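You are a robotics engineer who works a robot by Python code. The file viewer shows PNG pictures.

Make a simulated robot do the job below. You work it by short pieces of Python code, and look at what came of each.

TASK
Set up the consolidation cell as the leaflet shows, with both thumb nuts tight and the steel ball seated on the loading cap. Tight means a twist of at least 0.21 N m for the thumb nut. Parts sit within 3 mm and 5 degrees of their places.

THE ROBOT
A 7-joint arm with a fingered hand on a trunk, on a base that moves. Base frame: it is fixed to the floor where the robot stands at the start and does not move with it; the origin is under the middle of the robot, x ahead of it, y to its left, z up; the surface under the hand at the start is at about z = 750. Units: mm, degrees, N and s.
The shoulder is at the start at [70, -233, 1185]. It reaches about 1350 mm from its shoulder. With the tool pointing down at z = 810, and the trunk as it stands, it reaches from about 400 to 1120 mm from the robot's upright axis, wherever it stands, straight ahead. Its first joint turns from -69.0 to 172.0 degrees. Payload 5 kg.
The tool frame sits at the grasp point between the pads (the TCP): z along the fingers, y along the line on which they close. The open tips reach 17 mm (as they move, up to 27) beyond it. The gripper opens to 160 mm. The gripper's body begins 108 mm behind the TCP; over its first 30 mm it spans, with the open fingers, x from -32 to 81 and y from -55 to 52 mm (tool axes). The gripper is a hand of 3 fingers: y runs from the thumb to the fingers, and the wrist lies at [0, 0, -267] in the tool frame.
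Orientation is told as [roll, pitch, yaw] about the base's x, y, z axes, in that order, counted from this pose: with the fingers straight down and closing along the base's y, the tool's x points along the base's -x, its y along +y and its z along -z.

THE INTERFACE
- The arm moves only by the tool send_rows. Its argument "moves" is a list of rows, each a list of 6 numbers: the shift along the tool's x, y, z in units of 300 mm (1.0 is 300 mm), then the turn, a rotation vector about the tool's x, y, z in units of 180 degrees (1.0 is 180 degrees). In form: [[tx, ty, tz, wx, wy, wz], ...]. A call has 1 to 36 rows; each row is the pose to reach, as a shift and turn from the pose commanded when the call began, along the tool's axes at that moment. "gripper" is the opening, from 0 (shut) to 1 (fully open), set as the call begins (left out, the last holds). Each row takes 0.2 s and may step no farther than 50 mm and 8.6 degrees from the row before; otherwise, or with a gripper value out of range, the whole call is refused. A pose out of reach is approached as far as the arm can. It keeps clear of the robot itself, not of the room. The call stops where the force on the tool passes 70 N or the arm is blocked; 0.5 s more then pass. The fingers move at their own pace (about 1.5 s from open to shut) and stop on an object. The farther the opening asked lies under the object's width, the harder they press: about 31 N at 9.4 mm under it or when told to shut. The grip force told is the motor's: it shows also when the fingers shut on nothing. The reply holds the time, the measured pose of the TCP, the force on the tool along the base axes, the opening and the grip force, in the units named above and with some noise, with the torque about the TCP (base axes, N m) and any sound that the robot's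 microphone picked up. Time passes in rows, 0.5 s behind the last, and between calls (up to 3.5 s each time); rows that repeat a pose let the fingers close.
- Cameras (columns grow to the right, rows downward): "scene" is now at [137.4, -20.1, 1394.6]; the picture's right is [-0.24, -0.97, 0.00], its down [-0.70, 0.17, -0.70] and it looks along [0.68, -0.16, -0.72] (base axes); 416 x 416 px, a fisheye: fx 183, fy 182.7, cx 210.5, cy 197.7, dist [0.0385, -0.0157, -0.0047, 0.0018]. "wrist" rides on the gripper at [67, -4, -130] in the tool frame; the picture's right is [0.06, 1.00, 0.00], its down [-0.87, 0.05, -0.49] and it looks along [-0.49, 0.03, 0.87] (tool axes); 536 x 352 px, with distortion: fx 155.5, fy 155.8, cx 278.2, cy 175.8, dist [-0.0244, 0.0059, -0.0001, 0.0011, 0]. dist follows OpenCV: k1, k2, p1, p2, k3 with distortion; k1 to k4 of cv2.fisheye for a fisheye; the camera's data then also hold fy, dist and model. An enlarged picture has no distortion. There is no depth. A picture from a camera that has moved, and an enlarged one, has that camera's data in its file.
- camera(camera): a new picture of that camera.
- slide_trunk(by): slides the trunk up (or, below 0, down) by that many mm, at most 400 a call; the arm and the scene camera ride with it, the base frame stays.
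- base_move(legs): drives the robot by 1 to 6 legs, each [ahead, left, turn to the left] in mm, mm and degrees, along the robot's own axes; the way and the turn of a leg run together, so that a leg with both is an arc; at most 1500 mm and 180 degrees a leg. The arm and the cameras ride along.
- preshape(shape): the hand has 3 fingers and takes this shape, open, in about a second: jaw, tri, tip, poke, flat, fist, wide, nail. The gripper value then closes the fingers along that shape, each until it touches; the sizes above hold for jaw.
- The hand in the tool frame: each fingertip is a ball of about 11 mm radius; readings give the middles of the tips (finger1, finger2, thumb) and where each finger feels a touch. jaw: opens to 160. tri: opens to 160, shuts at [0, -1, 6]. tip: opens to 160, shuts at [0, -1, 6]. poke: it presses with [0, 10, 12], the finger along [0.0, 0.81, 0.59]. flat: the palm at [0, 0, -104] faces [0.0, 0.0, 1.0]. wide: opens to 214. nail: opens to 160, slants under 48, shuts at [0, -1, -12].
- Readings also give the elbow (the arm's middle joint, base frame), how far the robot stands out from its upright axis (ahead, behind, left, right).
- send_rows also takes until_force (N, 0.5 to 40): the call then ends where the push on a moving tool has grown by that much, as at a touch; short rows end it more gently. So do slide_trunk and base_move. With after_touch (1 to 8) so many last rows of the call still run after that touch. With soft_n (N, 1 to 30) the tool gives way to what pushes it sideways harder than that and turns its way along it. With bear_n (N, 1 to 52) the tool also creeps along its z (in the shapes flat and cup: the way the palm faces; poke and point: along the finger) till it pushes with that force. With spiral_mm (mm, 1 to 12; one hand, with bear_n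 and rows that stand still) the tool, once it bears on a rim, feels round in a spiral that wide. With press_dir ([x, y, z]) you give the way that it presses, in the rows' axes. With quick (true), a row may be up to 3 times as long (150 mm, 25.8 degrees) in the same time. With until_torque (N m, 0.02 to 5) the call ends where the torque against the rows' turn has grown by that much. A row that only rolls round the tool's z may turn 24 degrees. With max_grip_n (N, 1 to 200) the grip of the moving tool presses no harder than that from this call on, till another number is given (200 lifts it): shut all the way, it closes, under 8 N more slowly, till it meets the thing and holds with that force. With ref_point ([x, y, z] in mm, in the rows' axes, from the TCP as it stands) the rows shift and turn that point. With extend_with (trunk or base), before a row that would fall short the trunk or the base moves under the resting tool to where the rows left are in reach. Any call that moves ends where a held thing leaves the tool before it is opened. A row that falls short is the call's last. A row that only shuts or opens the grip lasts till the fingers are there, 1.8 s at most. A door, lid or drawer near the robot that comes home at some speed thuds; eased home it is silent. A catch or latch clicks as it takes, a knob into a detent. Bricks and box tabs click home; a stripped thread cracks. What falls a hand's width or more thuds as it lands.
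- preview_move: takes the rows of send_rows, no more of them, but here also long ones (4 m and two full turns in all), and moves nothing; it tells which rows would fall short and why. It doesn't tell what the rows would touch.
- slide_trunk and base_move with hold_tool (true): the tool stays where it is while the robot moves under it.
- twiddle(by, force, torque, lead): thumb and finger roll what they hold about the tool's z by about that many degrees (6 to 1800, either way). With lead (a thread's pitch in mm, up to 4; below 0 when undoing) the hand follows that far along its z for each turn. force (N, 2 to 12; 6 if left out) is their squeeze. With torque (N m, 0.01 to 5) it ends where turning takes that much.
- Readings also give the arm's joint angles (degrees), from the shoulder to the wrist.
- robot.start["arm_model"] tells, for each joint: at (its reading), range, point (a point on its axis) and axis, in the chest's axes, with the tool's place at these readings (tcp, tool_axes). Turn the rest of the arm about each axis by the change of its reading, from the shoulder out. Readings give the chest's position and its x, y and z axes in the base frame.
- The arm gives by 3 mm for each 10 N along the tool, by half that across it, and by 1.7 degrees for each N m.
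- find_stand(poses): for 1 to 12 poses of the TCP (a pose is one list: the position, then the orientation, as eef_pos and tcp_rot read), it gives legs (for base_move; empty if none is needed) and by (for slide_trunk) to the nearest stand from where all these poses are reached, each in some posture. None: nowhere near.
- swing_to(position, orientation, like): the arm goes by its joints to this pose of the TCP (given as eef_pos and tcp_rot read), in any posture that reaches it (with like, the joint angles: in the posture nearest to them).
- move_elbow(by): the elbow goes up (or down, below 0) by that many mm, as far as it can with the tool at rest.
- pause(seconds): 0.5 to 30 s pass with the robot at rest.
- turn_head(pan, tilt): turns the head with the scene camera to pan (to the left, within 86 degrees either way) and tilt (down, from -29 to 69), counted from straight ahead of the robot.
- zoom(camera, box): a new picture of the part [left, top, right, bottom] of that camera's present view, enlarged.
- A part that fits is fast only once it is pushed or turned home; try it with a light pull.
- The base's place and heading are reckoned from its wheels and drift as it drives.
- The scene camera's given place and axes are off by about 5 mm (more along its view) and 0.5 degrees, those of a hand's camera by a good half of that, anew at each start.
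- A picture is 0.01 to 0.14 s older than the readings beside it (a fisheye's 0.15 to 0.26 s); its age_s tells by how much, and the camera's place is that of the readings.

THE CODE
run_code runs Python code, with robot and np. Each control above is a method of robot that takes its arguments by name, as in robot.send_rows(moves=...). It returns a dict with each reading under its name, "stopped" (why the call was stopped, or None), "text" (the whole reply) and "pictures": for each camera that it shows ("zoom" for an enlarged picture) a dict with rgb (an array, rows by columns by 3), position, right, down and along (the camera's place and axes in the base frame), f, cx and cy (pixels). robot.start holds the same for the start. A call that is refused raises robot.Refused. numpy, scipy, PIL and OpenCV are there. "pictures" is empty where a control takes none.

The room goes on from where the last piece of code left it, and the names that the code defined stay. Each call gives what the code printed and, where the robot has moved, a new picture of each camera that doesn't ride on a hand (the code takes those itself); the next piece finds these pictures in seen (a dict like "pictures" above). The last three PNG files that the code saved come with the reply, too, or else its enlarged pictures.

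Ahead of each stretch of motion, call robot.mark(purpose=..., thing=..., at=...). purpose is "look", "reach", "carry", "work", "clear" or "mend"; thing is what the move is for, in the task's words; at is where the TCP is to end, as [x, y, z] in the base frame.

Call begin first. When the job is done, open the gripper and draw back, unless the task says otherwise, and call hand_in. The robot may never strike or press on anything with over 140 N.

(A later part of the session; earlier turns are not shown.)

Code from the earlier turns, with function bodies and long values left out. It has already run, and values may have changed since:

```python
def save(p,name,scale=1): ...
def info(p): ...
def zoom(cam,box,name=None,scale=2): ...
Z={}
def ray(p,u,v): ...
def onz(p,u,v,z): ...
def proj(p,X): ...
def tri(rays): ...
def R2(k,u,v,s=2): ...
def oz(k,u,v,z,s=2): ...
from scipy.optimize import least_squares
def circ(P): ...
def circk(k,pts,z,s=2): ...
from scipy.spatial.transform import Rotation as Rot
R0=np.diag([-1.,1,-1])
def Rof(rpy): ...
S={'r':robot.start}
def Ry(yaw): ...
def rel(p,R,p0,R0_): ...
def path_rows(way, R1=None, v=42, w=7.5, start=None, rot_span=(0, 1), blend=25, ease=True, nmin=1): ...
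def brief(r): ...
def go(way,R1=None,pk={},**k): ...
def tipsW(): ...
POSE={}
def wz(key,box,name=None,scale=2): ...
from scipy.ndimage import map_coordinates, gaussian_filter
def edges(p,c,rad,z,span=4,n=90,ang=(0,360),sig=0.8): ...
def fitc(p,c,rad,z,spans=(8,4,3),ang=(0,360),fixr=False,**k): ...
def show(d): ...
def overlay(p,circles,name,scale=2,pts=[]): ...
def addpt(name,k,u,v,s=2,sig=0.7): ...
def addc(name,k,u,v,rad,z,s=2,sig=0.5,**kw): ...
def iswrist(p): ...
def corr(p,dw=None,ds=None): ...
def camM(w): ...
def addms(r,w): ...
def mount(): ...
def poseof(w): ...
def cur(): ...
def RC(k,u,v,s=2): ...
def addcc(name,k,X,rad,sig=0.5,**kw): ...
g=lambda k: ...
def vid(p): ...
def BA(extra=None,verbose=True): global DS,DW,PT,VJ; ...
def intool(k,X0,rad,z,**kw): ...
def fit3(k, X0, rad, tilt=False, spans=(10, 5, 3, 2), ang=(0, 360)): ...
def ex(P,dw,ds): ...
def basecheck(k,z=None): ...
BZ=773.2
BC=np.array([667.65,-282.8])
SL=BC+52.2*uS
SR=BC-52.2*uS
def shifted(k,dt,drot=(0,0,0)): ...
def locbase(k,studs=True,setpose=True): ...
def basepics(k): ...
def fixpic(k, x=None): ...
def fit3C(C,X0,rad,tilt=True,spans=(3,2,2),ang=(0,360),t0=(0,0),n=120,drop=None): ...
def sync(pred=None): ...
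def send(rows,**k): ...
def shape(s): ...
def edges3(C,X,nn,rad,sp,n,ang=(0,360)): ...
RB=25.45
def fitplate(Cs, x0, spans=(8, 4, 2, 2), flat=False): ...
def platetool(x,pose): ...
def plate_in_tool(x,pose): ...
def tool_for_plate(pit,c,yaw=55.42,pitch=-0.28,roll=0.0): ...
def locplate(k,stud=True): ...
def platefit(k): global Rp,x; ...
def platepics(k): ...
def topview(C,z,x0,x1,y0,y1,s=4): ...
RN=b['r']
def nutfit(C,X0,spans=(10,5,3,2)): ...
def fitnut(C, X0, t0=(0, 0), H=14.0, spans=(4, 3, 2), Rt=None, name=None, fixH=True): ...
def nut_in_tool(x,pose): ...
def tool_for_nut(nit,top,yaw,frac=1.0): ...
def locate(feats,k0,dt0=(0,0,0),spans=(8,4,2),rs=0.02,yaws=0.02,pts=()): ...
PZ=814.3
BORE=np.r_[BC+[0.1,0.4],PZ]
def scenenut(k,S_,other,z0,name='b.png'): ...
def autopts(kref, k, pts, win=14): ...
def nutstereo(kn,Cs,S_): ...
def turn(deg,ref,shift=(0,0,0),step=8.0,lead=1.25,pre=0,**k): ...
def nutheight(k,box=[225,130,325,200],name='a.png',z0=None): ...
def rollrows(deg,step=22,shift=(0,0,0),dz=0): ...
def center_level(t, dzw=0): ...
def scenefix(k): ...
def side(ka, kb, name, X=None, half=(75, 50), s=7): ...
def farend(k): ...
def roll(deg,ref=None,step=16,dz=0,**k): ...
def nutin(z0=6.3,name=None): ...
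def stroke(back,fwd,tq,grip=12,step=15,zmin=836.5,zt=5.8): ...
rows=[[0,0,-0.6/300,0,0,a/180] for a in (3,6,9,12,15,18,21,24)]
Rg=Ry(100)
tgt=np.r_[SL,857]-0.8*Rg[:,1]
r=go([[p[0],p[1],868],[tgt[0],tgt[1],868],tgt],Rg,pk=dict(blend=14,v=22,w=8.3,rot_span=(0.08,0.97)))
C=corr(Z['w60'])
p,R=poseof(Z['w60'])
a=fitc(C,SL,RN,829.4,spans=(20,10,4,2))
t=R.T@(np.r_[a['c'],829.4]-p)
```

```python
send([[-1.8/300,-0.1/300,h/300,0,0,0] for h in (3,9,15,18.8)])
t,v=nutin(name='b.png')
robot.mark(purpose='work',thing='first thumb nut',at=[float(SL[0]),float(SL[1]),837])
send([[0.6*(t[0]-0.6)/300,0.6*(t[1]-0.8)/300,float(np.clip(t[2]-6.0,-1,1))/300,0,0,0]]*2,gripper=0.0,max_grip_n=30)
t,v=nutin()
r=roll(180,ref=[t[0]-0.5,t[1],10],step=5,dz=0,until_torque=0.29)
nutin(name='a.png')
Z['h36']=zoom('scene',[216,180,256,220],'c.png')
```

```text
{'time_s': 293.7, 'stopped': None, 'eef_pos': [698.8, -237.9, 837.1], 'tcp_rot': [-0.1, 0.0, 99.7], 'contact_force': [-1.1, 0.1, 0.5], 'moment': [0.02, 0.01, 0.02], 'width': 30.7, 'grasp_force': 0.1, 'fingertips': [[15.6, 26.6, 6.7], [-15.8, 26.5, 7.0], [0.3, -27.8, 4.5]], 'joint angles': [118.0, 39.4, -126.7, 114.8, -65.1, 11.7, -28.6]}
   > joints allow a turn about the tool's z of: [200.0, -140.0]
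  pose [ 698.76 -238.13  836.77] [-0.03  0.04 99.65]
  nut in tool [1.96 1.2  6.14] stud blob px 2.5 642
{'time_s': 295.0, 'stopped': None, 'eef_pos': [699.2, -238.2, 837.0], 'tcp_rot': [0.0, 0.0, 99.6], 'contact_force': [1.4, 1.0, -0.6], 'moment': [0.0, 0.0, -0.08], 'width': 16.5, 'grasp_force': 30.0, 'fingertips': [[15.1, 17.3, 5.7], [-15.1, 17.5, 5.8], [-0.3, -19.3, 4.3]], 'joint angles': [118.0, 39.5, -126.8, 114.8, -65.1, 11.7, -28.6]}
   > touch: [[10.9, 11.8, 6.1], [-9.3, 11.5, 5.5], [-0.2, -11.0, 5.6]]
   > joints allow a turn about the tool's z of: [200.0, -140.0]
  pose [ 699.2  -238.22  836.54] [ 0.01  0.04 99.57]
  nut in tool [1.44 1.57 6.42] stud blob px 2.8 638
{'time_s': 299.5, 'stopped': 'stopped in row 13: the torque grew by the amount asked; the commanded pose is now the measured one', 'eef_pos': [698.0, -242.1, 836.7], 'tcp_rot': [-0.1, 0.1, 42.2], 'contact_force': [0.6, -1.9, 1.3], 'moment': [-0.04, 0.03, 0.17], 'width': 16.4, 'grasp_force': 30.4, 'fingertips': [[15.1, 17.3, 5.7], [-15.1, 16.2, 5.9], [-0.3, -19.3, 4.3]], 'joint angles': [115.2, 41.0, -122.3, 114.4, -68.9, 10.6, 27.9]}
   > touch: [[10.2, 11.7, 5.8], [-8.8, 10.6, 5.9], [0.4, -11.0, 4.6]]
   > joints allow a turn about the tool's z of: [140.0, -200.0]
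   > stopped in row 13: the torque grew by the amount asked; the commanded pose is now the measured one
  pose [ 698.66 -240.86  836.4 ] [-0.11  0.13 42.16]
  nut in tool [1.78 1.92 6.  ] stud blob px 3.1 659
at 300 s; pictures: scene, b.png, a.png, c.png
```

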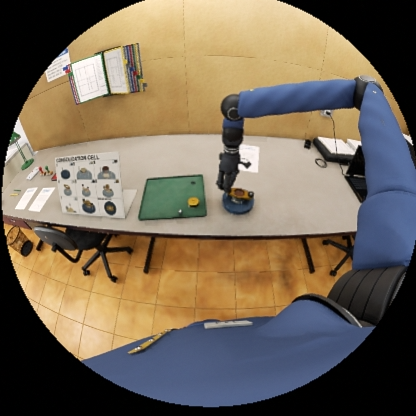

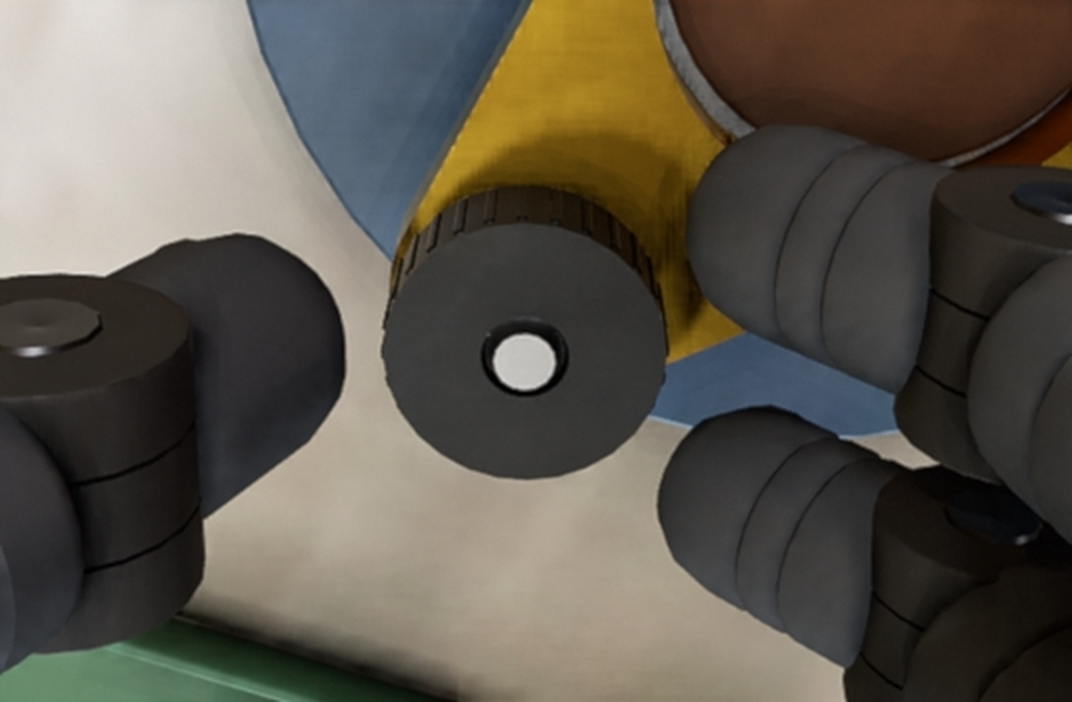

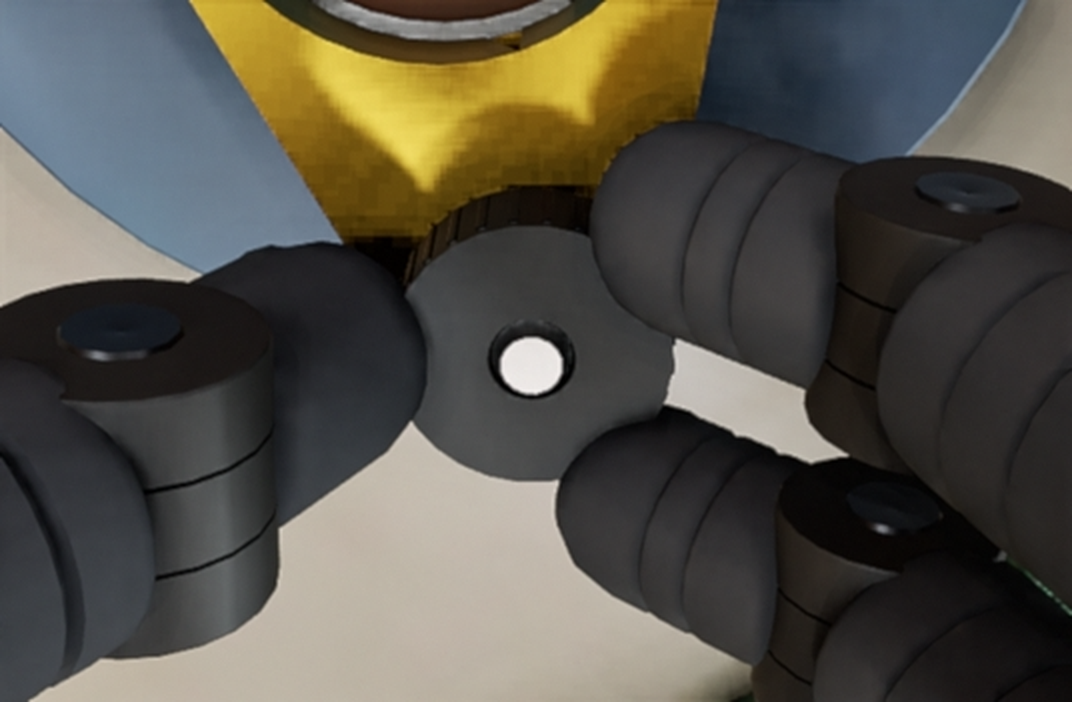

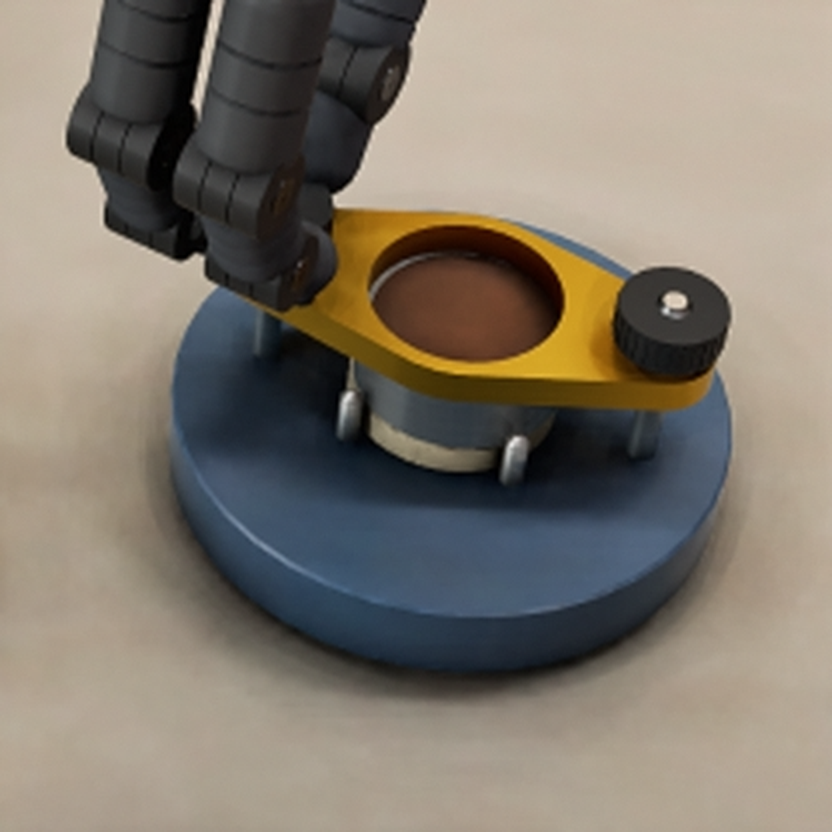

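```python
import inspect
robot.mark(purpose='work',thing='left thumb nut',at=[698.5,-241.0,836.4])
r=roll(84,ref=[1.2,1.8,10],step=3,until_torque=0.16)
print(r['text'])
```

```text
{'time_s': 301.5, 'stopped': 'stopped in row 4: the torque grew by the amount asked; the commanded pose is now the measured one', 'eef_pos': [697.8, -242.4, 837.0], 'tcp_rot': [-0.2, 0.1, 32.4], 'contact_force': [0.6, -1.8, 0.4], 'moment': [-0.01, -0.05, 0.21], 'width': 16.0, 'grasp_force': 29.8, 'fingertips': [[15.1, 17.3, 5.7], [-15.1, 16.2, 5.9], [-0.3, -19.3, 4.3]], 'joint angles': [114.4, 41.5, -121.0, 114.5, -69.9, 10.1, 37.6]}
   > touch: [[10.9, 12.4, 6.1], [-8.8, 9.9, 5.7], [0.8, -11.2, 5.2]]
   > joints allow a turn about the tool's z of: [130.0, -210.0]
   > stopped in row 4: the torque grew by the amount asked; the commanded pose is now the measured one
  pose [ 698.15 -241.02  836.71] [-0.21  0.03 32.44]
time_s: 301.5
eef_pos: [697.8, -242.4, 837.0]
tcp_rot: [-0.2, 0.1, 32.4]
contact_force: [0.6, -1.8, 0.4]
moment: [-0.01, -0.05, 0.21]
width: 16.0
grasp_force: 29.8
shape: tip
fingertips: [[15.1, 17.3, 5.7], [-15.1, 16.2, 5.9], [-0.3, -19.3, 4.3]]
touch: [[10.9, 12.4, 6.1], [-8.8, 9.9, 5.7], [0.8, -11.2, 5.2]]
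joint angles: [114.4, 41.5, -121.0, 114.5, -69.9, 10.1, 37.6]
elbow: [478.8, -582.7, 1338.4]
joints allow a turn about the tool's z of: [130.0, -210.0]
trunk travel left (down, up): [-564.0, 376.0]
robot x, y, heading: [-0.0, 2.3, 0.1]
stands out: [752.0, 280.0, 280.0, 682.0]
chest position: [4.9, -4.9, 1172.6]
chest axes: [[1.0, 0.0, -0.0044], [0.0, 1.0, 0.0042], [0.0044, -0.0042, 1.0]]
head pan, tilt: [-13.6, 45.6]
stopped in row 4: the torque grew by the amount asked; the commanded pose is now the measured one
at 302 s; pictures: scene
```

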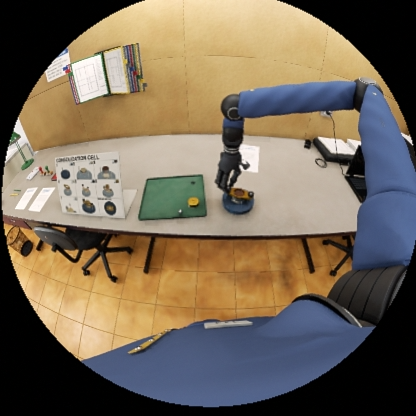

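```python
r=robot.pause(seconds=1.0);S['r']=r;brief(r)
wz('nl9',[215,115,335,205],'nl9.png')
```

```text
{'time_s': 302.5, 'stopped': None, 'eef_pos': [697.8, -242.4, 837.0], 'tcp_rot': [-0.2, 0.0, 32.3], 'contact_force': [0.9, -0.8, 0.7], 'moment': [-0.04, 0.0, 0.21], 'width': 16.0, 'grasp_force': 30.1, 'fingertips': [[15.1, 17.3, 5.7], [-15.1, 16.2, 5.9], [-0.3, -19.3, 4.3]], 'joint angles': [114.4, 41.4, -121.0, 114.5, -69.9, 10.1, 37.6]}
   > mean force: [0.19, -1.99, 0.08]
   > touch: [[11.3, 12.2, 5.1], [-9.2, 11.3, 6.1], [1.2, -10.1, 4.7]]
at 303 s; pictures: scene, nl9.png
```

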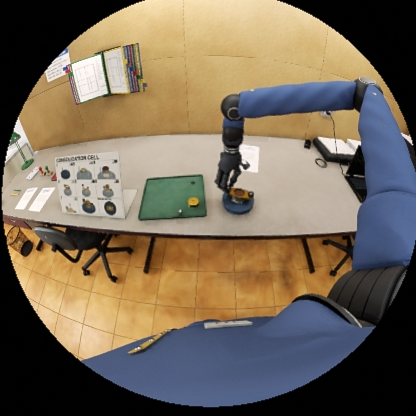

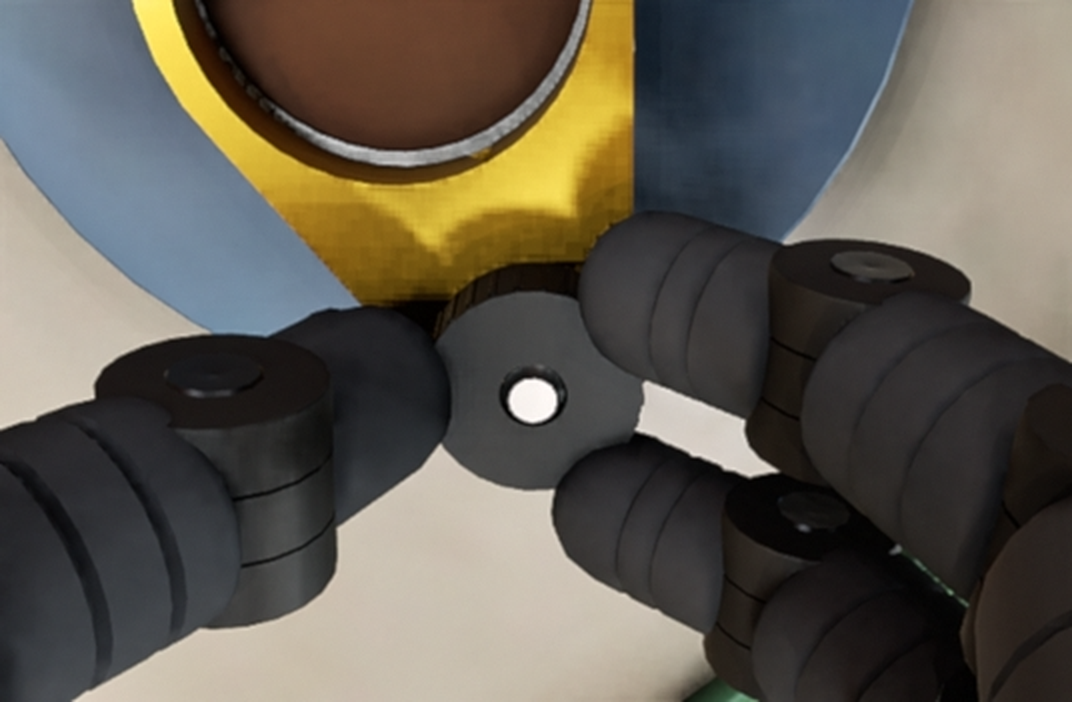

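```python
wz('b9',[240,75,300,140],'b9.png')
z=zoom('scene',[178,188,212,222],'tray9.png')
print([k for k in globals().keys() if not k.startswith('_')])
print(list(Z.keys()))
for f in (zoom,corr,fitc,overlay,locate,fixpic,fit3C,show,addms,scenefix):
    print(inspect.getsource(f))
```

```text
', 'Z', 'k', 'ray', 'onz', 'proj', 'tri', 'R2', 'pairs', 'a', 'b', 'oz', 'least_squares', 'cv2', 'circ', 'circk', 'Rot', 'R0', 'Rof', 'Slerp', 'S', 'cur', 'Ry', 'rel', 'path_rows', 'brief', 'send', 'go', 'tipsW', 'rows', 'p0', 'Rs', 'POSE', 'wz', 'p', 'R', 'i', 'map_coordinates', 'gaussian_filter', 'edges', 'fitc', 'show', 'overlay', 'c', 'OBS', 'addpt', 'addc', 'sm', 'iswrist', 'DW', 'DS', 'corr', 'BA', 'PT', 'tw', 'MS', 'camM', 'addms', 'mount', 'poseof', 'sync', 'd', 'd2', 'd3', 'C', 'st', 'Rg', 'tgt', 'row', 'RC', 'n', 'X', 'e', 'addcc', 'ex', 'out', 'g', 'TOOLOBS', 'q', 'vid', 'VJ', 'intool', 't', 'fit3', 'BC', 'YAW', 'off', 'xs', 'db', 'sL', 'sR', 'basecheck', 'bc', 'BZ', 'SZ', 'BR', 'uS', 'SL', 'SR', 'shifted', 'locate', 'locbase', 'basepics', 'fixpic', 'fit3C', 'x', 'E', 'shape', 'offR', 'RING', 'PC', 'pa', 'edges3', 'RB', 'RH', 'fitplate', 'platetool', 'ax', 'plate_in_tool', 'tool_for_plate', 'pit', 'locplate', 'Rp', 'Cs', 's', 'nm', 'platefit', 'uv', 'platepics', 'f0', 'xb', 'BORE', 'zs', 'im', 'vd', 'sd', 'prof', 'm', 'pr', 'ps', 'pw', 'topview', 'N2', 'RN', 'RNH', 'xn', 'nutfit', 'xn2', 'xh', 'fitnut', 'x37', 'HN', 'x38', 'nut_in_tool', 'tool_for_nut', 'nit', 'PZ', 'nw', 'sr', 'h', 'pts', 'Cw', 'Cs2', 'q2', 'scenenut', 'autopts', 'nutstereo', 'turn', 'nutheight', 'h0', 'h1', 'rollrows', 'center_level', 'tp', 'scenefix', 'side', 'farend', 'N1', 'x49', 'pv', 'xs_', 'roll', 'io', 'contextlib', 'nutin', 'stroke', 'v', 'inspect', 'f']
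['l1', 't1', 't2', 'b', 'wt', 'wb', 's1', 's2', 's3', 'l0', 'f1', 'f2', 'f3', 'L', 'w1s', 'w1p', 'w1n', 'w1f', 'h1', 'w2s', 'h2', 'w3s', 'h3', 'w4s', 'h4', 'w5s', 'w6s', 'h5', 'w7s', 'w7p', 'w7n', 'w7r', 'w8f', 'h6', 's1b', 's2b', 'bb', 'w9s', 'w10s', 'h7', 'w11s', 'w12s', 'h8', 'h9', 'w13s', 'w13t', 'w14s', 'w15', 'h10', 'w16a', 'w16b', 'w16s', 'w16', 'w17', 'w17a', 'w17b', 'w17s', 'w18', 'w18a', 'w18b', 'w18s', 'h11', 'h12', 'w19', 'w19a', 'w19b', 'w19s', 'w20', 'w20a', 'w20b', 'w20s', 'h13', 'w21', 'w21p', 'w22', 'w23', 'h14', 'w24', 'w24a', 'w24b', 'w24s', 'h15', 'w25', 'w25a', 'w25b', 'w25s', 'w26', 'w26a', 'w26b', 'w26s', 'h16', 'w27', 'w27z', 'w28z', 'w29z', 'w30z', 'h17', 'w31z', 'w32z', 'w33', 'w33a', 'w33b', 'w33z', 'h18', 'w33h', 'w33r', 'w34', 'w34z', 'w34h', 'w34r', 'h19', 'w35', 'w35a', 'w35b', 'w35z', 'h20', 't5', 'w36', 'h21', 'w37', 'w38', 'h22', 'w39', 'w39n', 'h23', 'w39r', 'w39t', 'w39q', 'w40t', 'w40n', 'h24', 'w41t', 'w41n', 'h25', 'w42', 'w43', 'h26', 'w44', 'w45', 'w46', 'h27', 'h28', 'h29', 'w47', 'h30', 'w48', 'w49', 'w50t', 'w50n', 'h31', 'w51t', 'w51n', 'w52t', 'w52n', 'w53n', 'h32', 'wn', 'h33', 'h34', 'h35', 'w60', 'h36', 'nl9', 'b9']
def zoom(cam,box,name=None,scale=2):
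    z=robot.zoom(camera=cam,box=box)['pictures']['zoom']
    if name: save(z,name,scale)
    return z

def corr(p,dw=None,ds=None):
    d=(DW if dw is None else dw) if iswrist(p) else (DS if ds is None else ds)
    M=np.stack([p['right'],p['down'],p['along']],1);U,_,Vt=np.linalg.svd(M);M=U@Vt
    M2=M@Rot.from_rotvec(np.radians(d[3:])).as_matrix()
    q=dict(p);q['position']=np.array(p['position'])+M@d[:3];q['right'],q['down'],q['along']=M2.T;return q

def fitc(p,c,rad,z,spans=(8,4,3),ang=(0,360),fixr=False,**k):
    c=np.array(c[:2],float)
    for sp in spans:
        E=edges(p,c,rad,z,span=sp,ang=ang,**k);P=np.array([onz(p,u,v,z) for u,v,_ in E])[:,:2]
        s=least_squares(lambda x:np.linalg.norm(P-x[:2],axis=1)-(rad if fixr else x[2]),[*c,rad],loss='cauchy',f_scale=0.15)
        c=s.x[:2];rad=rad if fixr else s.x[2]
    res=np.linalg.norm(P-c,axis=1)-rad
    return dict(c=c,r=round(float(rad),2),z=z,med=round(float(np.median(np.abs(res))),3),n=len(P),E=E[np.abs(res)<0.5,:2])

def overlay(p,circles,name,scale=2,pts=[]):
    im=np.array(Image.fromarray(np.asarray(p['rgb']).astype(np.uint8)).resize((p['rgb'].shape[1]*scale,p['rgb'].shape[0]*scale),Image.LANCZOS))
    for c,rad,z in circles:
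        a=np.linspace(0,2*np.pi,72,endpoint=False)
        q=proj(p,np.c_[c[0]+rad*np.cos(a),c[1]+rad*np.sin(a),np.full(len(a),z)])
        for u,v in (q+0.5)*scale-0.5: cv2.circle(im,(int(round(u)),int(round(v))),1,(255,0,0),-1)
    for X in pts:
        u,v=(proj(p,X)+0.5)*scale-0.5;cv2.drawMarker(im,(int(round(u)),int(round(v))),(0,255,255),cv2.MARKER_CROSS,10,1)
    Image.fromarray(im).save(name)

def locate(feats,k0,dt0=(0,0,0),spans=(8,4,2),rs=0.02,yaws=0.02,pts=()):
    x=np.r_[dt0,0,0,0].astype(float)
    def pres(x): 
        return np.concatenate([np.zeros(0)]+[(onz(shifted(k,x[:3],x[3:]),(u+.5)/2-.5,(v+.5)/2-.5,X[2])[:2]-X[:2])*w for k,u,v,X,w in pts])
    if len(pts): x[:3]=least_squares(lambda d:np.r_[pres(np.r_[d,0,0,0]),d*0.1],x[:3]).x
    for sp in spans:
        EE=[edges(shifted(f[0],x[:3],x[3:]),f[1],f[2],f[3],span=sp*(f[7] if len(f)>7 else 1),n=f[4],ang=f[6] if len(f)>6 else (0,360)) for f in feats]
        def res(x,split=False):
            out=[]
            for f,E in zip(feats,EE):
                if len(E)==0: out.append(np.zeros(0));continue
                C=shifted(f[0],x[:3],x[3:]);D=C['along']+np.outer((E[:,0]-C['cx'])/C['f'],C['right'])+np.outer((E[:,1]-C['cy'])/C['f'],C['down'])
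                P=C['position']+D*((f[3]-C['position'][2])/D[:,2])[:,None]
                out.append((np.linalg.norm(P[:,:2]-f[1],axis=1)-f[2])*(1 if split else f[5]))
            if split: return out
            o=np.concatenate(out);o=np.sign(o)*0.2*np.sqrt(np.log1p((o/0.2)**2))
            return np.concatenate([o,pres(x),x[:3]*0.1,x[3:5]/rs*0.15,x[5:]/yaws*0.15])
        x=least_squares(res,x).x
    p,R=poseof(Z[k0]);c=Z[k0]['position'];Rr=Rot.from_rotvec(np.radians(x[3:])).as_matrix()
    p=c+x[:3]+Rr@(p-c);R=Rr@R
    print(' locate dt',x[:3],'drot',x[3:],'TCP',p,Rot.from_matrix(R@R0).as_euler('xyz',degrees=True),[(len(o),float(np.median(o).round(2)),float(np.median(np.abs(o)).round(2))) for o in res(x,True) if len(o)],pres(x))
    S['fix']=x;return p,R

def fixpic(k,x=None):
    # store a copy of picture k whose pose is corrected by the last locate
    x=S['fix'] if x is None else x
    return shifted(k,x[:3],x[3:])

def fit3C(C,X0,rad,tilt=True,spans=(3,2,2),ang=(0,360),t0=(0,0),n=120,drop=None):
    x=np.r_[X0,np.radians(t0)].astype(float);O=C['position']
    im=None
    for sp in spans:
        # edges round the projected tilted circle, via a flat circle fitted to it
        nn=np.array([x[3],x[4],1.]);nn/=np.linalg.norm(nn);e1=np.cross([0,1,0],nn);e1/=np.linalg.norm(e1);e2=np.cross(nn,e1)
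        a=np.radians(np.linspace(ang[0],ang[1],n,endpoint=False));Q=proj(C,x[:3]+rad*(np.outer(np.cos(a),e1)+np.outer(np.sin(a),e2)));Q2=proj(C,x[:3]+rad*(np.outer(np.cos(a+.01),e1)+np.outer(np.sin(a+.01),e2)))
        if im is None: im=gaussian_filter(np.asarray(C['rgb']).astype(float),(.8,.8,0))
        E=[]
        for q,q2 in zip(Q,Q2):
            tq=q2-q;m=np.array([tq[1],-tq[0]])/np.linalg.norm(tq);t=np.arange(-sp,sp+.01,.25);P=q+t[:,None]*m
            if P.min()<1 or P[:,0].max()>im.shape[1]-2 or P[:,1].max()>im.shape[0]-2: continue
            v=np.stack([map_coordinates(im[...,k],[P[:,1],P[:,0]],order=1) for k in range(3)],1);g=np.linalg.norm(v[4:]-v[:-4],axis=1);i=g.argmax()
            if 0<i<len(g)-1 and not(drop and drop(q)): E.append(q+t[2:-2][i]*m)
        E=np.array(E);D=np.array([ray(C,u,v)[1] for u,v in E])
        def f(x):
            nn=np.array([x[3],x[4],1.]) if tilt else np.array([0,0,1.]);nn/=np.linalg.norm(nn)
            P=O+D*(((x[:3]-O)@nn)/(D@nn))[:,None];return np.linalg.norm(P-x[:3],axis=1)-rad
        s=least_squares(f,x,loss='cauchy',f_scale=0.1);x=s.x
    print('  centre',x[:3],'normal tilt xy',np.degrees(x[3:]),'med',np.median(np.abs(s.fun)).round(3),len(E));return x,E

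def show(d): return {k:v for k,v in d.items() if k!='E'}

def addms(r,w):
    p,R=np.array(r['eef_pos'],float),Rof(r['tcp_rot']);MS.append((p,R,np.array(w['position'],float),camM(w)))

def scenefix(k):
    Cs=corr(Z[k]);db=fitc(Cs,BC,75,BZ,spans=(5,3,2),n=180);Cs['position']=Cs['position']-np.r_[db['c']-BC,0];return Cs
at 303 s; pictures: b9.png, tray9.png
```

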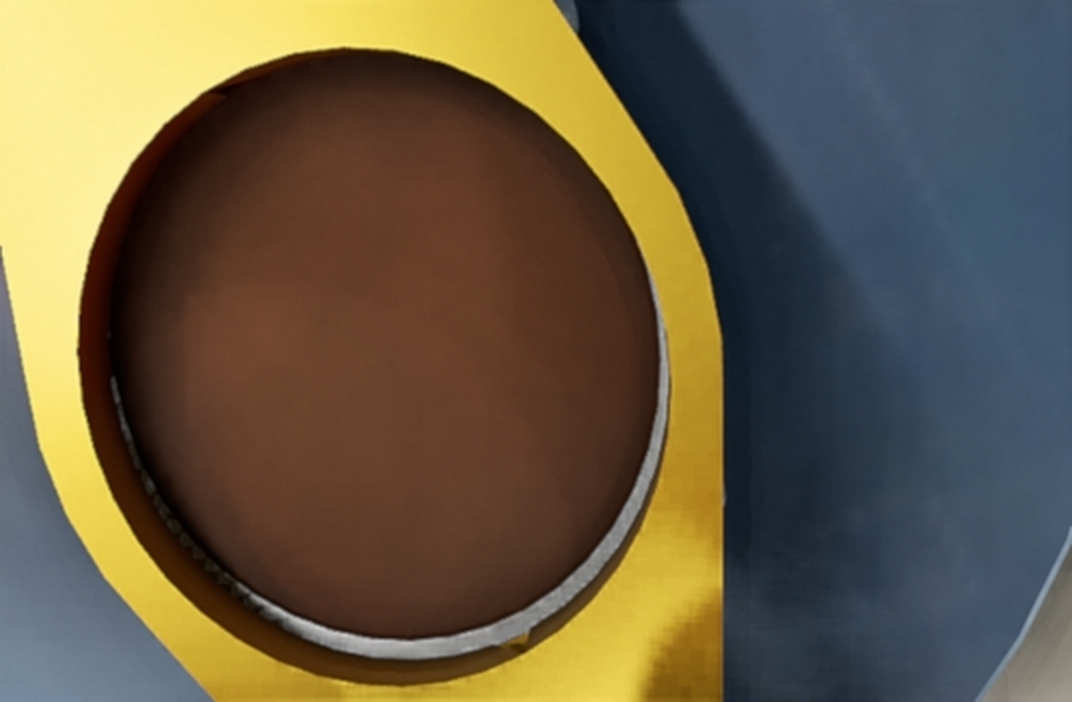

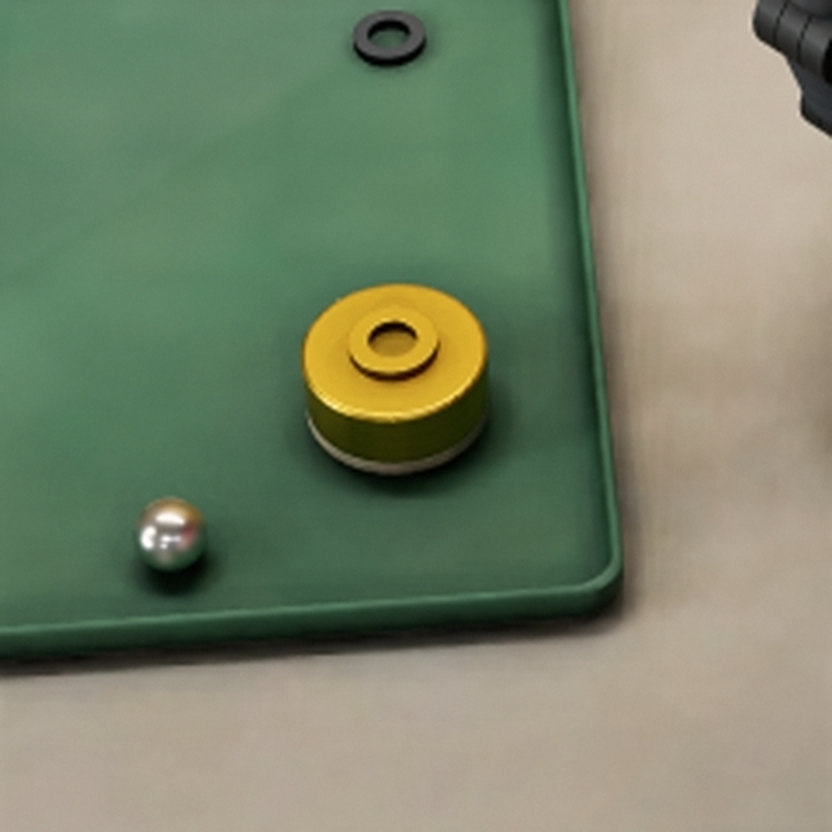

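```python
np.set_printoptions(linewidth=200,suppress=True,precision=1)
for k,(pr,ft) in POSE.items():
    if k[-1] in 'abszrtnhq' and k not in('w1s','w2s','w3s','w4s','w5s','w6s','w9s','w10s','w11s','w12s','w13s','w14s','w28z','w29z','w30z','w31z','w32z'): continue
    print(k,pr[0],round(float(Rot.from_matrix(pr[1]@R0).as_euler('xyz',degrees=True)[2]),1),ft.tolist())
np.set_printoptions(precision=2)
C=corr(Z['b9'])
db=fitc(C,BORE[:2],RB,PZ,spans=(12,5,3),n=180);print(show(db))
for zs_ in (802,803,804):
    ds=fitc(C,db['c']-np.array([0.568,0.823])*1.3,25,zs_,spans=(4,3,2),n=120,ang=(0,110),fixr=True);print(show(ds),ds['c']-db['c'])
overlay(C,[(db['c'],db['r'],PZ),(ds['c'],25,804)],'o.png')
```

```text
w1s [768.2  86.5 834.7] 55.3 [[14.0, 48.4, 6.4], [-15.0, 50.2, 5.6], [0.5, -50.5, 5.6]]
w1p [768.2  86.5 834.7] 55.3 [[14.0, 48.4, 6.4], [-15.0, 50.2, 5.6], [0.5, -50.5, 5.6]]
w1f [768.2  86.5 834.7] 55.3 [[14.0, 48.4, 6.4], [-15.0, 50.2, 5.6], [0.5, -50.5, 5.6]]
w2s [774.5  85.6 772.2] 55.3 [[14.0, 48.4, 6.4], [-15.0, 50.2, 5.6], [0.5, -50.5, 5.6]]
w3s [773.2  85.5 772.7] 55.3 [[15.9, 34.1, 5.7], [-15.1, 34.2, 6.2], [0.0, -36.0, 4.7]]
w4s [772.7  85.4 783.2] 55.3 [[14.6, 26.2, 4.7], [-14.8, 24.6, 4.8], [-0.5, -24.6, 3.2]]
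w5s [774.6  83.7 773.3] 55.6 [[14.3, 33.2, 5.7], [-14.5, 33.2, 6.0], [-0.5, -35.8, 5.4]]
w6s [774.6  83.9 781.6] 55.5 [[14.3, 27.2, 5.7], [-14.2, 27.2, 6.5], [0.4, -28.1, 4.3]]
w7p [772.8  83.8 811.7] 55.5 [[14.7, 88.1, 7.6], [-15.2, 90.5, 5.6], [-0.5, -89.8, 5.9]]
w8f [776.3  83.7 790.4] 55.5 [[14.9, 37.8, -3.6], [-14.4, 38.9, -4.5], [-0.1, -40.9, -2.5]]
w9s [771.9  84.1 770.5] 45.1 [[14.6, 36.9, -6.6], [-14.6, 37.2, -6.8], [-0.3, -38.6, -9.2]]
w10s [773.7  83.9 759.4] 45.2 [[14.6, 36.9, -6.6], [-14.6, 37.2, -6.8], [-0.3, -38.6, -9.2]]
w11s [774.6  83.8 754.9] 45.2 [[15.0, 33.9, -10.4], [-14.9, 34.9, -9.9], [0.7, -35.2, -11.3]]
w12s [772.6  84.9 769. ] 45.2 [[14.9, 33.1, -10.8], [-15.0, 33.0, -11.3], [0.3, -35.0, -11.3]]
w13s [772.6  84.9 769. ] 45.2 [[14.9, 33.1, -10.8], [-15.0, 33.0, -11.3], [0.3, -35.0, -11.3]]
w14s [772.7  84.9 769.1] 45.2 [[14.4, 33.5, -12.6], [-15.4, 33.6, -11.9], [0.2, -35.0, -12.9]]
w15 [ 669.  -286.4  811.9] 55.2 [[14.4, 33.5, -12.6], [-15.2, 34.3, -10.8], [0.2, -35.0, -12.9]]
w16 [ 669.  -286.4  811.9] 55.2 [[14.4, 33.5, -12.6], [-15.2, 34.3, -10.8], [0.2, -35.0, -12.9]]
w17 [ 671.1 -284.8  803.5] 55.8 [[14.4, 33.5, -12.6], [-15.2, 34.3, -10.8], [0.2, -35.0, -12.9]]
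w18 [ 667.1 -283.5  797. ] 55.3 [[15.6, 32.3, -11.9], [-14.8, 32.9, -12.1], [0.2, -35.0, -12.9]]
w19 [ 667.7 -284.4  783.6] 55.3 [[14.9, 32.6, -12.3], [-14.8, 34.3, -10.8], [0.2, -35.0, -12.9]]
w20 [ 666.8 -283.3  864.5] 55.3 [[15.1, 36.7, -7.3], [-15.1, 38.2, -7.3], [-0.1, -39.3, -7.5]]
w21 [863.6  54.3 813. ] 55.3 [[14.6, 47.2, 6.2], [-15.1, 46.7, 7.1], [0.0, -48.2, 4.6]]
w21p [863.6  54.3 813. ] 55.3 [[14.6, 47.2, 6.2], [-15.1, 46.7, 7.1], [0.0, -48.2, 4.6]]
w22 [869.9  57.8 773.8] 55.3 [[14.6, 47.2, 6.2], [-15.1, 46.7, 7.1], [-0.7, -47.2, 5.2]]
w23 [868.4  56.9 797.3] 55.4 [[14.8, 35.7, 6.4], [-14.7, 34.1, 6.4], [-0.2, -35.1, 3.4]]
w24 [ 669.4 -284.1  814.5] 55.3 [[14.8, 35.7, 6.4], [-14.7, 34.1, 6.4], [-0.2, -35.1, 3.4]]
w25 [ 669.7 -282.8  804.4] 55.3 [[15.6, 34.8, 5.4], [-14.7, 34.1, 6.4], [-0.2, -35.1, 3.4]]
w26 [ 669.5 -281.5  866.3] 55.4 [[15.0, 44.1, 6.5], [-15.0, 44.0, 6.0], [-0.7, -44.9, 5.0]]
w27 [801.3  -3.9 777.2] -13.3 [[14.7, 39.0, -4.3], [-14.4, 39.0, -4.4], [-0.1, -41.5, -4.9]]
w28z [801.3  -4.7 762.6] -13.3 [[14.7, 39.0, -4.3], [-14.4, 39.0, -4.4], [-0.1, -41.5, -4.9]]
w29z [801.3  -3.5 760. ] -13.3 [[14.9, 35.9, -9.3], [-15.2, 35.1, -10.1], [0.2, -38.4, -9.0]]
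w30z [801.3  -5.1 769. ] -13.4 [[15.0, 27.9, -13.0], [-15.2, 27.2, -12.8], [0.0, -29.7, -13.6]]
w31z [801.   -3.7 759.5] -13.3 [[14.9, 35.0, -10.9], [-15.1, 33.9, -10.9], [-0.3, -37.8, -8.9]]
w32z [801.5  -4.6 770.4] -13.3 [[14.9, 33.0, -9.8], [-15.1, 33.9, -10.9], [0.4, -36.9, -10.2]]
w33 [ 666.2 -281.5  848.3] 56.7 [[14.9, 33.0, -9.8], [-15.1, 33.9, -10.9], [0.2, -35.7, -10.0]]
w34 [ 668.2 -283.   815.5] 56.6 [[15.0, 34.3, -9.6], [-14.9, 34.0, -10.0], [0.2, -35.7, -10.0]]
w35 [ 669.2 -280.3  860.2] 55.3 [[15.2, 40.7, -3.5], [-14.7, 39.9, -2.9], [0.3, -42.0, -4.4]]
w36 [681.5  79.5 798. ] -16.2 [[14.9, 27.6, 5.7], [-15.0, 27.7, 7.2], [-0.3, -30.4, 5.1]]
w37 [678.4  75.9 772.8] -16.3 [[14.9, 27.6, 5.7], [-15.0, 27.7, 7.2], [-0.3, -30.4, 5.1]]
w38 [679.   78.1 795.9] -16.2 [[14.7, 18.3, 6.3], [-14.8, 19.1, 6.9], [-0.9, -20.2, 5.1]]
w39 [ 700.  -238.2  855.9] 145.0 [[14.7, 18.3, 6.3], [-14.8, 19.1, 6.9], [-0.9, -20.2, 5.1]]
w42 [ 694.5 -239.2  840.7] -34.9 [[15.0, 18.7, 5.9], [-15.1, 18.3, 6.5], [-0.9, -20.2, 5.1]]
w43 [ 695.8 -238.9  838.3] -35.0 [[14.2, 23.4, 6.3], [-14.6, 22.4, 7.2], [0.4, -25.3, 4.5]]
w44 [ 696.  -238.4  837.8] -35.7 [[14.2, 23.4, 6.3], [-14.6, 23.1, 6.1], [0.4, -25.3, 4.5]]
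w45 [ 696. -240.  838.] -165.3 [[14.8, 25.5, 5.6], [-15.2, 26.0, 6.1], [-0.3, -28.6, 5.5]]
w46 [ 696.2 -239.6  836.5] -90.7 [[15.0, 17.3, 5.4], [-14.7, 16.7, 5.9], [-0.7, -21.6, 5.4]]
w47 [704.9 146.5 798.2] 86.1 [[15.3, 25.0, 6.5], [-15.0, 26.9, 5.9], [-0.2, -28.7, 5.1]]
w48 [703.6 146.4 773.6] 86.1 [[15.3, 25.0, 6.5], [-15.0, 26.9, 5.9], [-0.2, -28.7, 5.1]]
w49 [703.9 144.9 798.3] 86.1 [[15.2, 19.4, 6.2], [-15.1, 19.5, 6.2], [-0.2, -19.8, 5.4]]
w60 [ 698.4 -241.2  855.8] 99.8 [[15.6, 26.6, 6.7], [-15.8, 26.5, 7.0], [0.3, -27.8, 4.5]]
nl9 [ 698.2 -241.   836.7] 32.4 [[15.1, 17.3, 5.7], [-15.1, 16.2, 5.9], [-0.3, -19.3, 4.3]]
b9 [ 698.2 -241.   836.7] 32.4 [[15.1, 17.3, 5.7], [-15.1, 16.2, 5.9], [-0.3, -19.3, 4.3]]
{'c': array([ 667.98, -281.52]), 'r': 25.32, 'z': 814.3, 'med': 0.025, 'n': 175}
{'c': array([ 667.63, -282.32]), 'r': 25.0, 'z': 802, 'med': 0.029, 'n': 120} [-0.35 -0.8 ]
{'c': array([ 667.36, -282.42]), 'r': 25.0, 'z': 803, 'med': 0.023, 'n': 120} [-0.61 -0.9 ]
{'c': array([ 667.1 , -282.52]), 'r': 25.0, 'z': 804, 'med': 0.023, 'n': 120} [-0.88 -1.  ]
at 303 s; pictures: o.png
```

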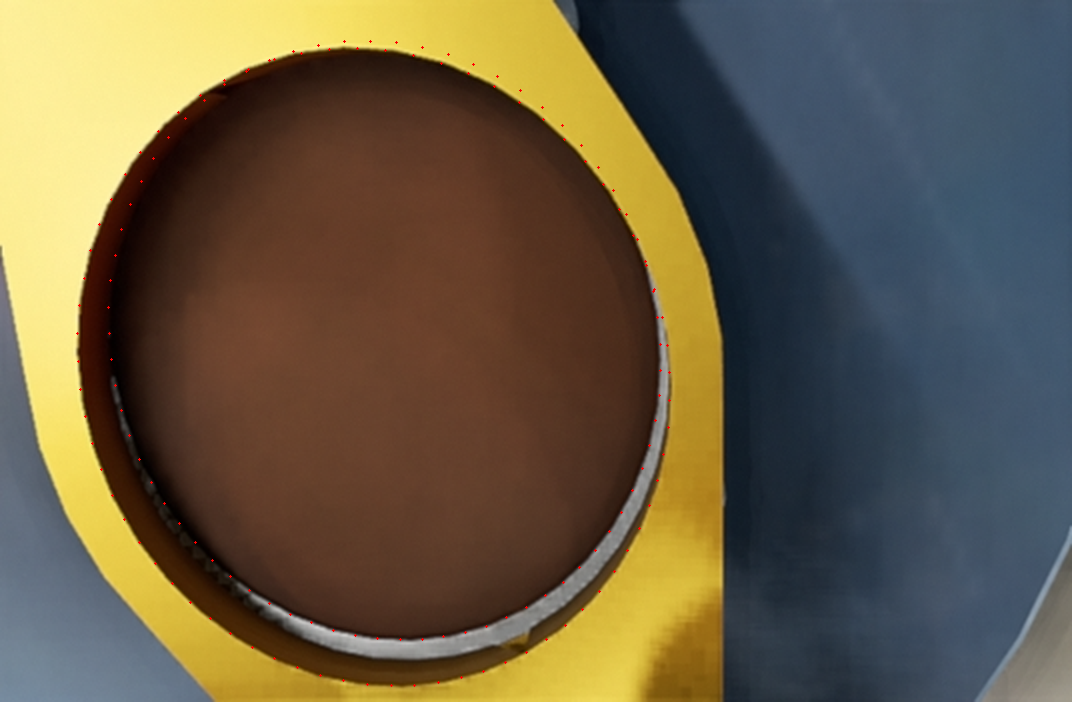

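```python
p,R=cur()
robot.mark(purpose='clear',thing='left thumb nut',at=[p[0],p[1],866])
send([[0]*6],gripper=0.2)
p,R=cur()
robot.mark(purpose='reach',thing='loading cap',at=[702.8,-80.4,808])
go([[p[0],p[1],872],[702.3,-100,856],[702.8,-80.4,808]],Ry(55.4),pk=dict(v=36,rot_span=(0.15,0.9),blend=30),gripper=0.42)
wz('c1',[215,100,335,205],'c1.png')
```

```text
{'time_s': 303.8, 'stopped': None, 'eef_pos': [700.2, -241.8, 837.0], 'tcp_rot': [-0.2, 0.0, 31.9], 'contact_force': [-0.2, -0.1, -0.4], 'moment': [0.0, -0.01, -0.01], 'width': 33.3, 'grasp_force': 0.1, 'fingertips': [[15.1, 27.1, 6.4], [-14.8, 25.2, 5.6], [-0.2, -28.3, 4.8]], 'joint angles': [114.4, 41.5, -121.0, 114.5, -69.9, 10.1, 37.9]}
   > mean force: [-0.11, -0.72, -0.14]
   > joints allow a turn about the tool's z of: [130.0, -210.0]
  pose [ 698.94 -241.41  836.85] [-0.21 -0.03 31.88]
{'time_s': 305.9, 'stopped': None, 'eef_pos': [700.9, -80.8, 807.4], 'tcp_rot': [0.3, 0.2, 55.4], 'contact_force': [0.2, 0.1, -0.4], 'moment': [-0.03, -0.04, -0.01], 'width': 66.5, 'grasp_force': 0.1, 'fingertips': [[15.0, 44.0, 6.1], [-14.6, 44.4, 5.7], [0.4, -44.9, 5.1]], 'joint angles': [110.0, 26.2, -118.0, 110.9, -66.3, 10.3, 27.0]}
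   > joints allow a turn about the tool's z of: [150.0, -200.0]
  pose [701.53 -80.33 808.  ] [ 0.34  0.19 55.39]
at 306 s; pictures: scene, c1.png
```

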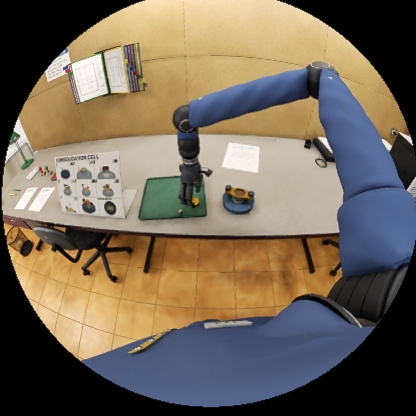

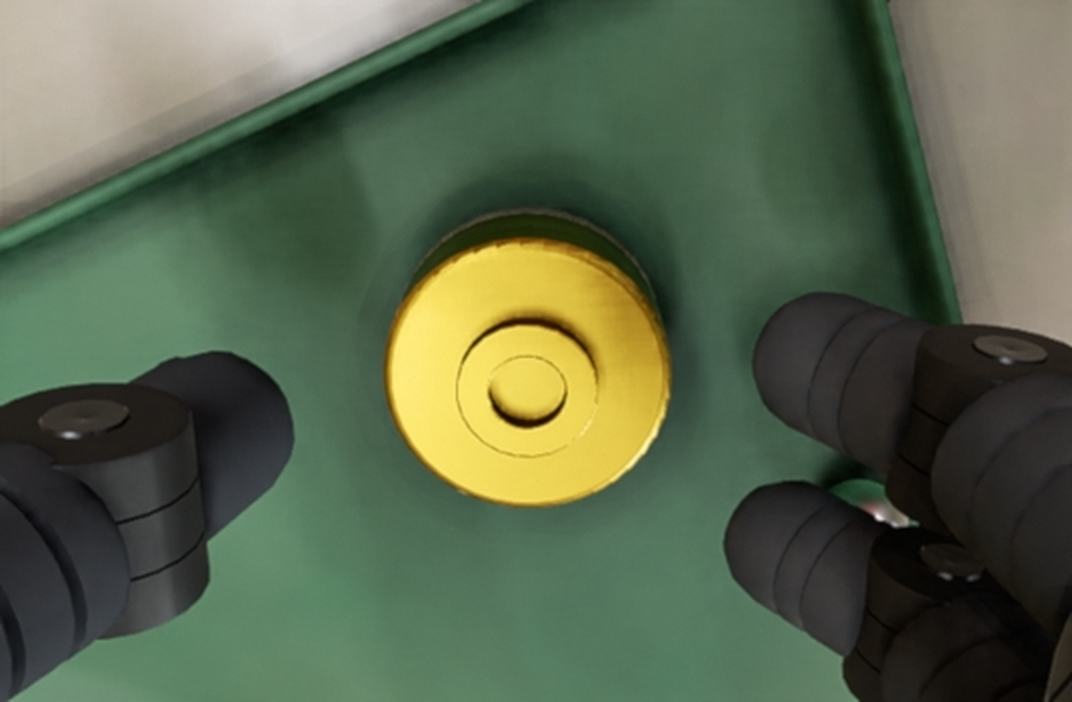

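```python
wz('c1z',[252,128,296,180],None)
C=corr(Z['c1z']);pc,Rc=poseof(Z['c1z']);print(pc,cur()[0])
for zt in (773,775,777):
    d=fitc(C,PT['cap'][:2],24.65,zt,spans=(25,8,4),n=120,ang=(-20,170));d2=fitc(C,PT['cap'][:2],12.2,zt+4,spans=(20,6,3),n=90)
    print(show(d),show(d2))
d=fitc(C,PT['cap'][:2],24.65,775,spans=(25,8,4),n=120,ang=(-20,170));d2=fitc(C,d['c'],12.2,779,spans=(10,6,3),n=90)
overlay(C,[(d['c'],d['r'],775),(d2['c'],d2['r'],779),(d['c'],d['r'],751.5)],'o.png')
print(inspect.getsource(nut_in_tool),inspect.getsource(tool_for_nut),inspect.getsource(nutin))
```

```text
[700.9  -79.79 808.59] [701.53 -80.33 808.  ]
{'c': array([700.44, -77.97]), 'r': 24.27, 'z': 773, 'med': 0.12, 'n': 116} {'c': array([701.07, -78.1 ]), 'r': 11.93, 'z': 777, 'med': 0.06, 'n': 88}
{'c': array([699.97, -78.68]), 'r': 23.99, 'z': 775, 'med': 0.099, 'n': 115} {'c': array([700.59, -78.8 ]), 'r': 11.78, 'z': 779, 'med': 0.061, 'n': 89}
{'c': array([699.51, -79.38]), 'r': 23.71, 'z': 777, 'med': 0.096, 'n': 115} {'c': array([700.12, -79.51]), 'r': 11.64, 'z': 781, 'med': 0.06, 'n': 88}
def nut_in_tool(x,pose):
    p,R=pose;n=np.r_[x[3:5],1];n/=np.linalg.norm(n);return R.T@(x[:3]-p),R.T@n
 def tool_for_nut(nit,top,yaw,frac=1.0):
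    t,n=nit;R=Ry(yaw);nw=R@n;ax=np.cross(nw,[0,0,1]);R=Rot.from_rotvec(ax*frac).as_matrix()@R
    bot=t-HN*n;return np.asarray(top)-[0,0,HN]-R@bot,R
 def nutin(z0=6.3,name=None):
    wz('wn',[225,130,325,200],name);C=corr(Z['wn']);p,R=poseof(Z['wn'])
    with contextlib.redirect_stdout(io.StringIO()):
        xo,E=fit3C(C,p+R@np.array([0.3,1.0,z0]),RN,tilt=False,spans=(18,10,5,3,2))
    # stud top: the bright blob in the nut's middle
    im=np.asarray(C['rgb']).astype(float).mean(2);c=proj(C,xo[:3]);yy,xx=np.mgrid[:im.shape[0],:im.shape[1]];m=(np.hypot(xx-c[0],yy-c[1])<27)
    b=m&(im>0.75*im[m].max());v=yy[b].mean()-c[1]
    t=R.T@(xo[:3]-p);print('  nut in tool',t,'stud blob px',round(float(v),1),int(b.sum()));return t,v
at 306 s; pictures: o.png
```

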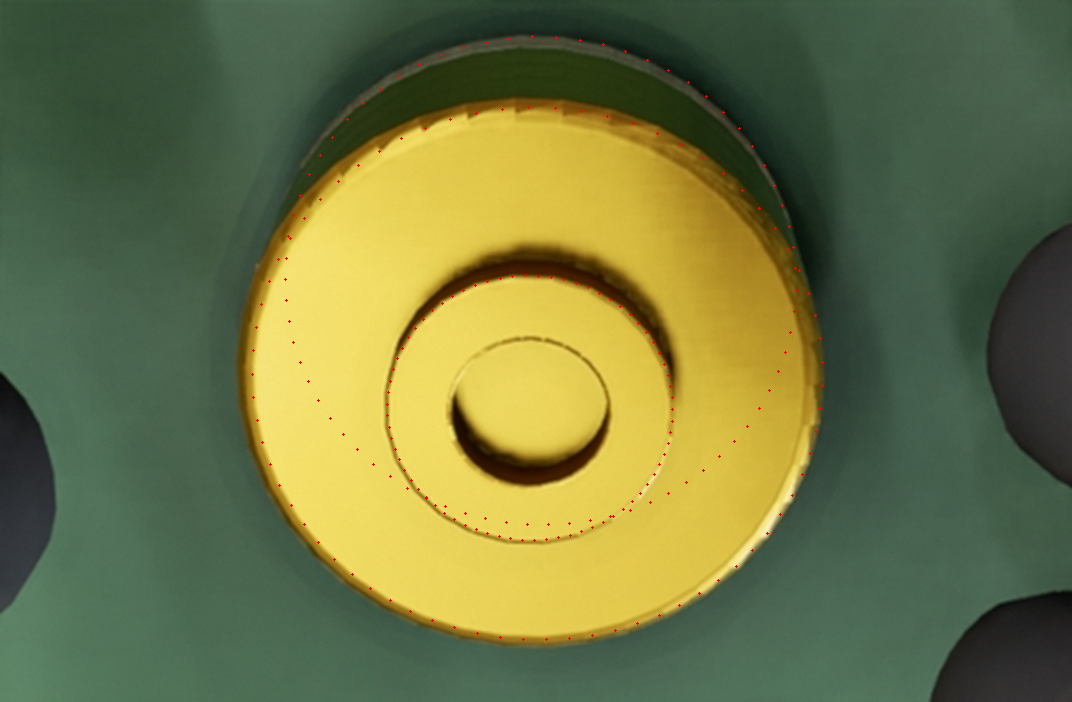

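```python
def outer_edge(C,c,rad,z,ang,n=90,span=14,thr=None,col='gold'):
    im=gaussian_filter(np.asarray(C['rgb']).astype(float),(.7,.7,0));out=[]
    for a in np.radians(np.linspace(*ang,n)):
        e=np.array([np.cos(a),np.sin(a),0]);rr=np.linspace(rad-span/10,rad+span/10,113)
        Q=proj(C,np.r_[c[:2],z]+rr[:,None]*e)
        if Q.min()<1 or Q[:,0].max()>im.shape[1]-2 or Q[:,1].max()>im.shape[0]-2: continue
        v=np.stack([map_coordinates(im[...,k],[Q[:,1],Q[:,0]],order=1) for k in range(3)],1)
        s=(v[:,0]-v[:,1])/(v.sum(1)+30)
        lo=np.median(s[-10:]);hi=s.max();i=np.where(s>(lo+hi)/2)[0]
        if len(i) and i[-1]<108: out.append(Q[i[-1]])
    return np.array(out)
def circ_at(C,E,z,fix=None):
    P=np.array([onz(C,u,v,z) for u,v in E])[:,:2]
    s=least_squares(lambda x:np.linalg.norm(P-x[:2],axis=1)-(fix or x[2]),[*P.mean(0),20],loss='cauchy',f_scale=0.1)
    return s.x,np.median(np.abs(s.fun))
E=outer_edge(C,[700.2,-78.8],24.5,774,(0,360),span=20)
for zt in (771,773,774,775,777): print(zt,circ_at(C,E,zt))
dr=fitc(C,[700.6,-78.8],6.65,779,spans=(8,4,3),n=60);print(show(dr))
dbs=fitc(C,[700.6,-78.8],12.0,779,spans=(5,3,2),n=90);print(show(dbs))
c0,_=circ_at(C,E,774)
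for zf in (750,751.5,753):
    df=fitc(C,c0[:2],c0[2],zf,spans=(8,4,2),n=60,ang=(185,285),fixr=True);print(show(df))
overlay(C,[(c0[:2],c0[2],774),(dr['c'],dr['r'],779),(dbs['c'],dbs['r'],779),(df['c'],df['r'],753)],'o.png')
print('in tool',Rc.T@(np.r_[c0[:2],774]-pc))
```

```text
771 (array([701.32, -77.68,  25.33]), np.float64(0.049871645842163304))
773 (array([700.86, -78.36,  25.03]), np.float64(0.04965320716054755))
774 (array([700.63, -78.71,  24.88]), np.float64(0.04954339470607039))
775 (array([700.4 , -79.05,  24.73]), np.float64(0.04943161197120105))
777 (array([699.94, -79.74,  24.43]), np.float64(0.04920813228232568))
{'c': array([700.61, -78.81]), 'r': 6.64, 'z': 779, 'med': 0.07, 'n': 60}
{'c': array([700.57, -78.81]), 'r': 11.77, 'z': 779, 'med': 0.041, 'n': 78}
{'c': array([701.12, -78.04]), 'r': 24.88, 'z': 750, 'med': 0.031, 'n': 60}
{'c': array([700.95, -78.32]), 'r': 24.88, 'z': 751.5, 'med': 0.023, 'n': 60}
{'c': array([700.55, -77.91]), 'r': 24.88, 'z': 753, 'med': 0.113, 'n': 34}
in tool [-0.85  0.61 34.59]
at 306 s; pictures: o.png
```

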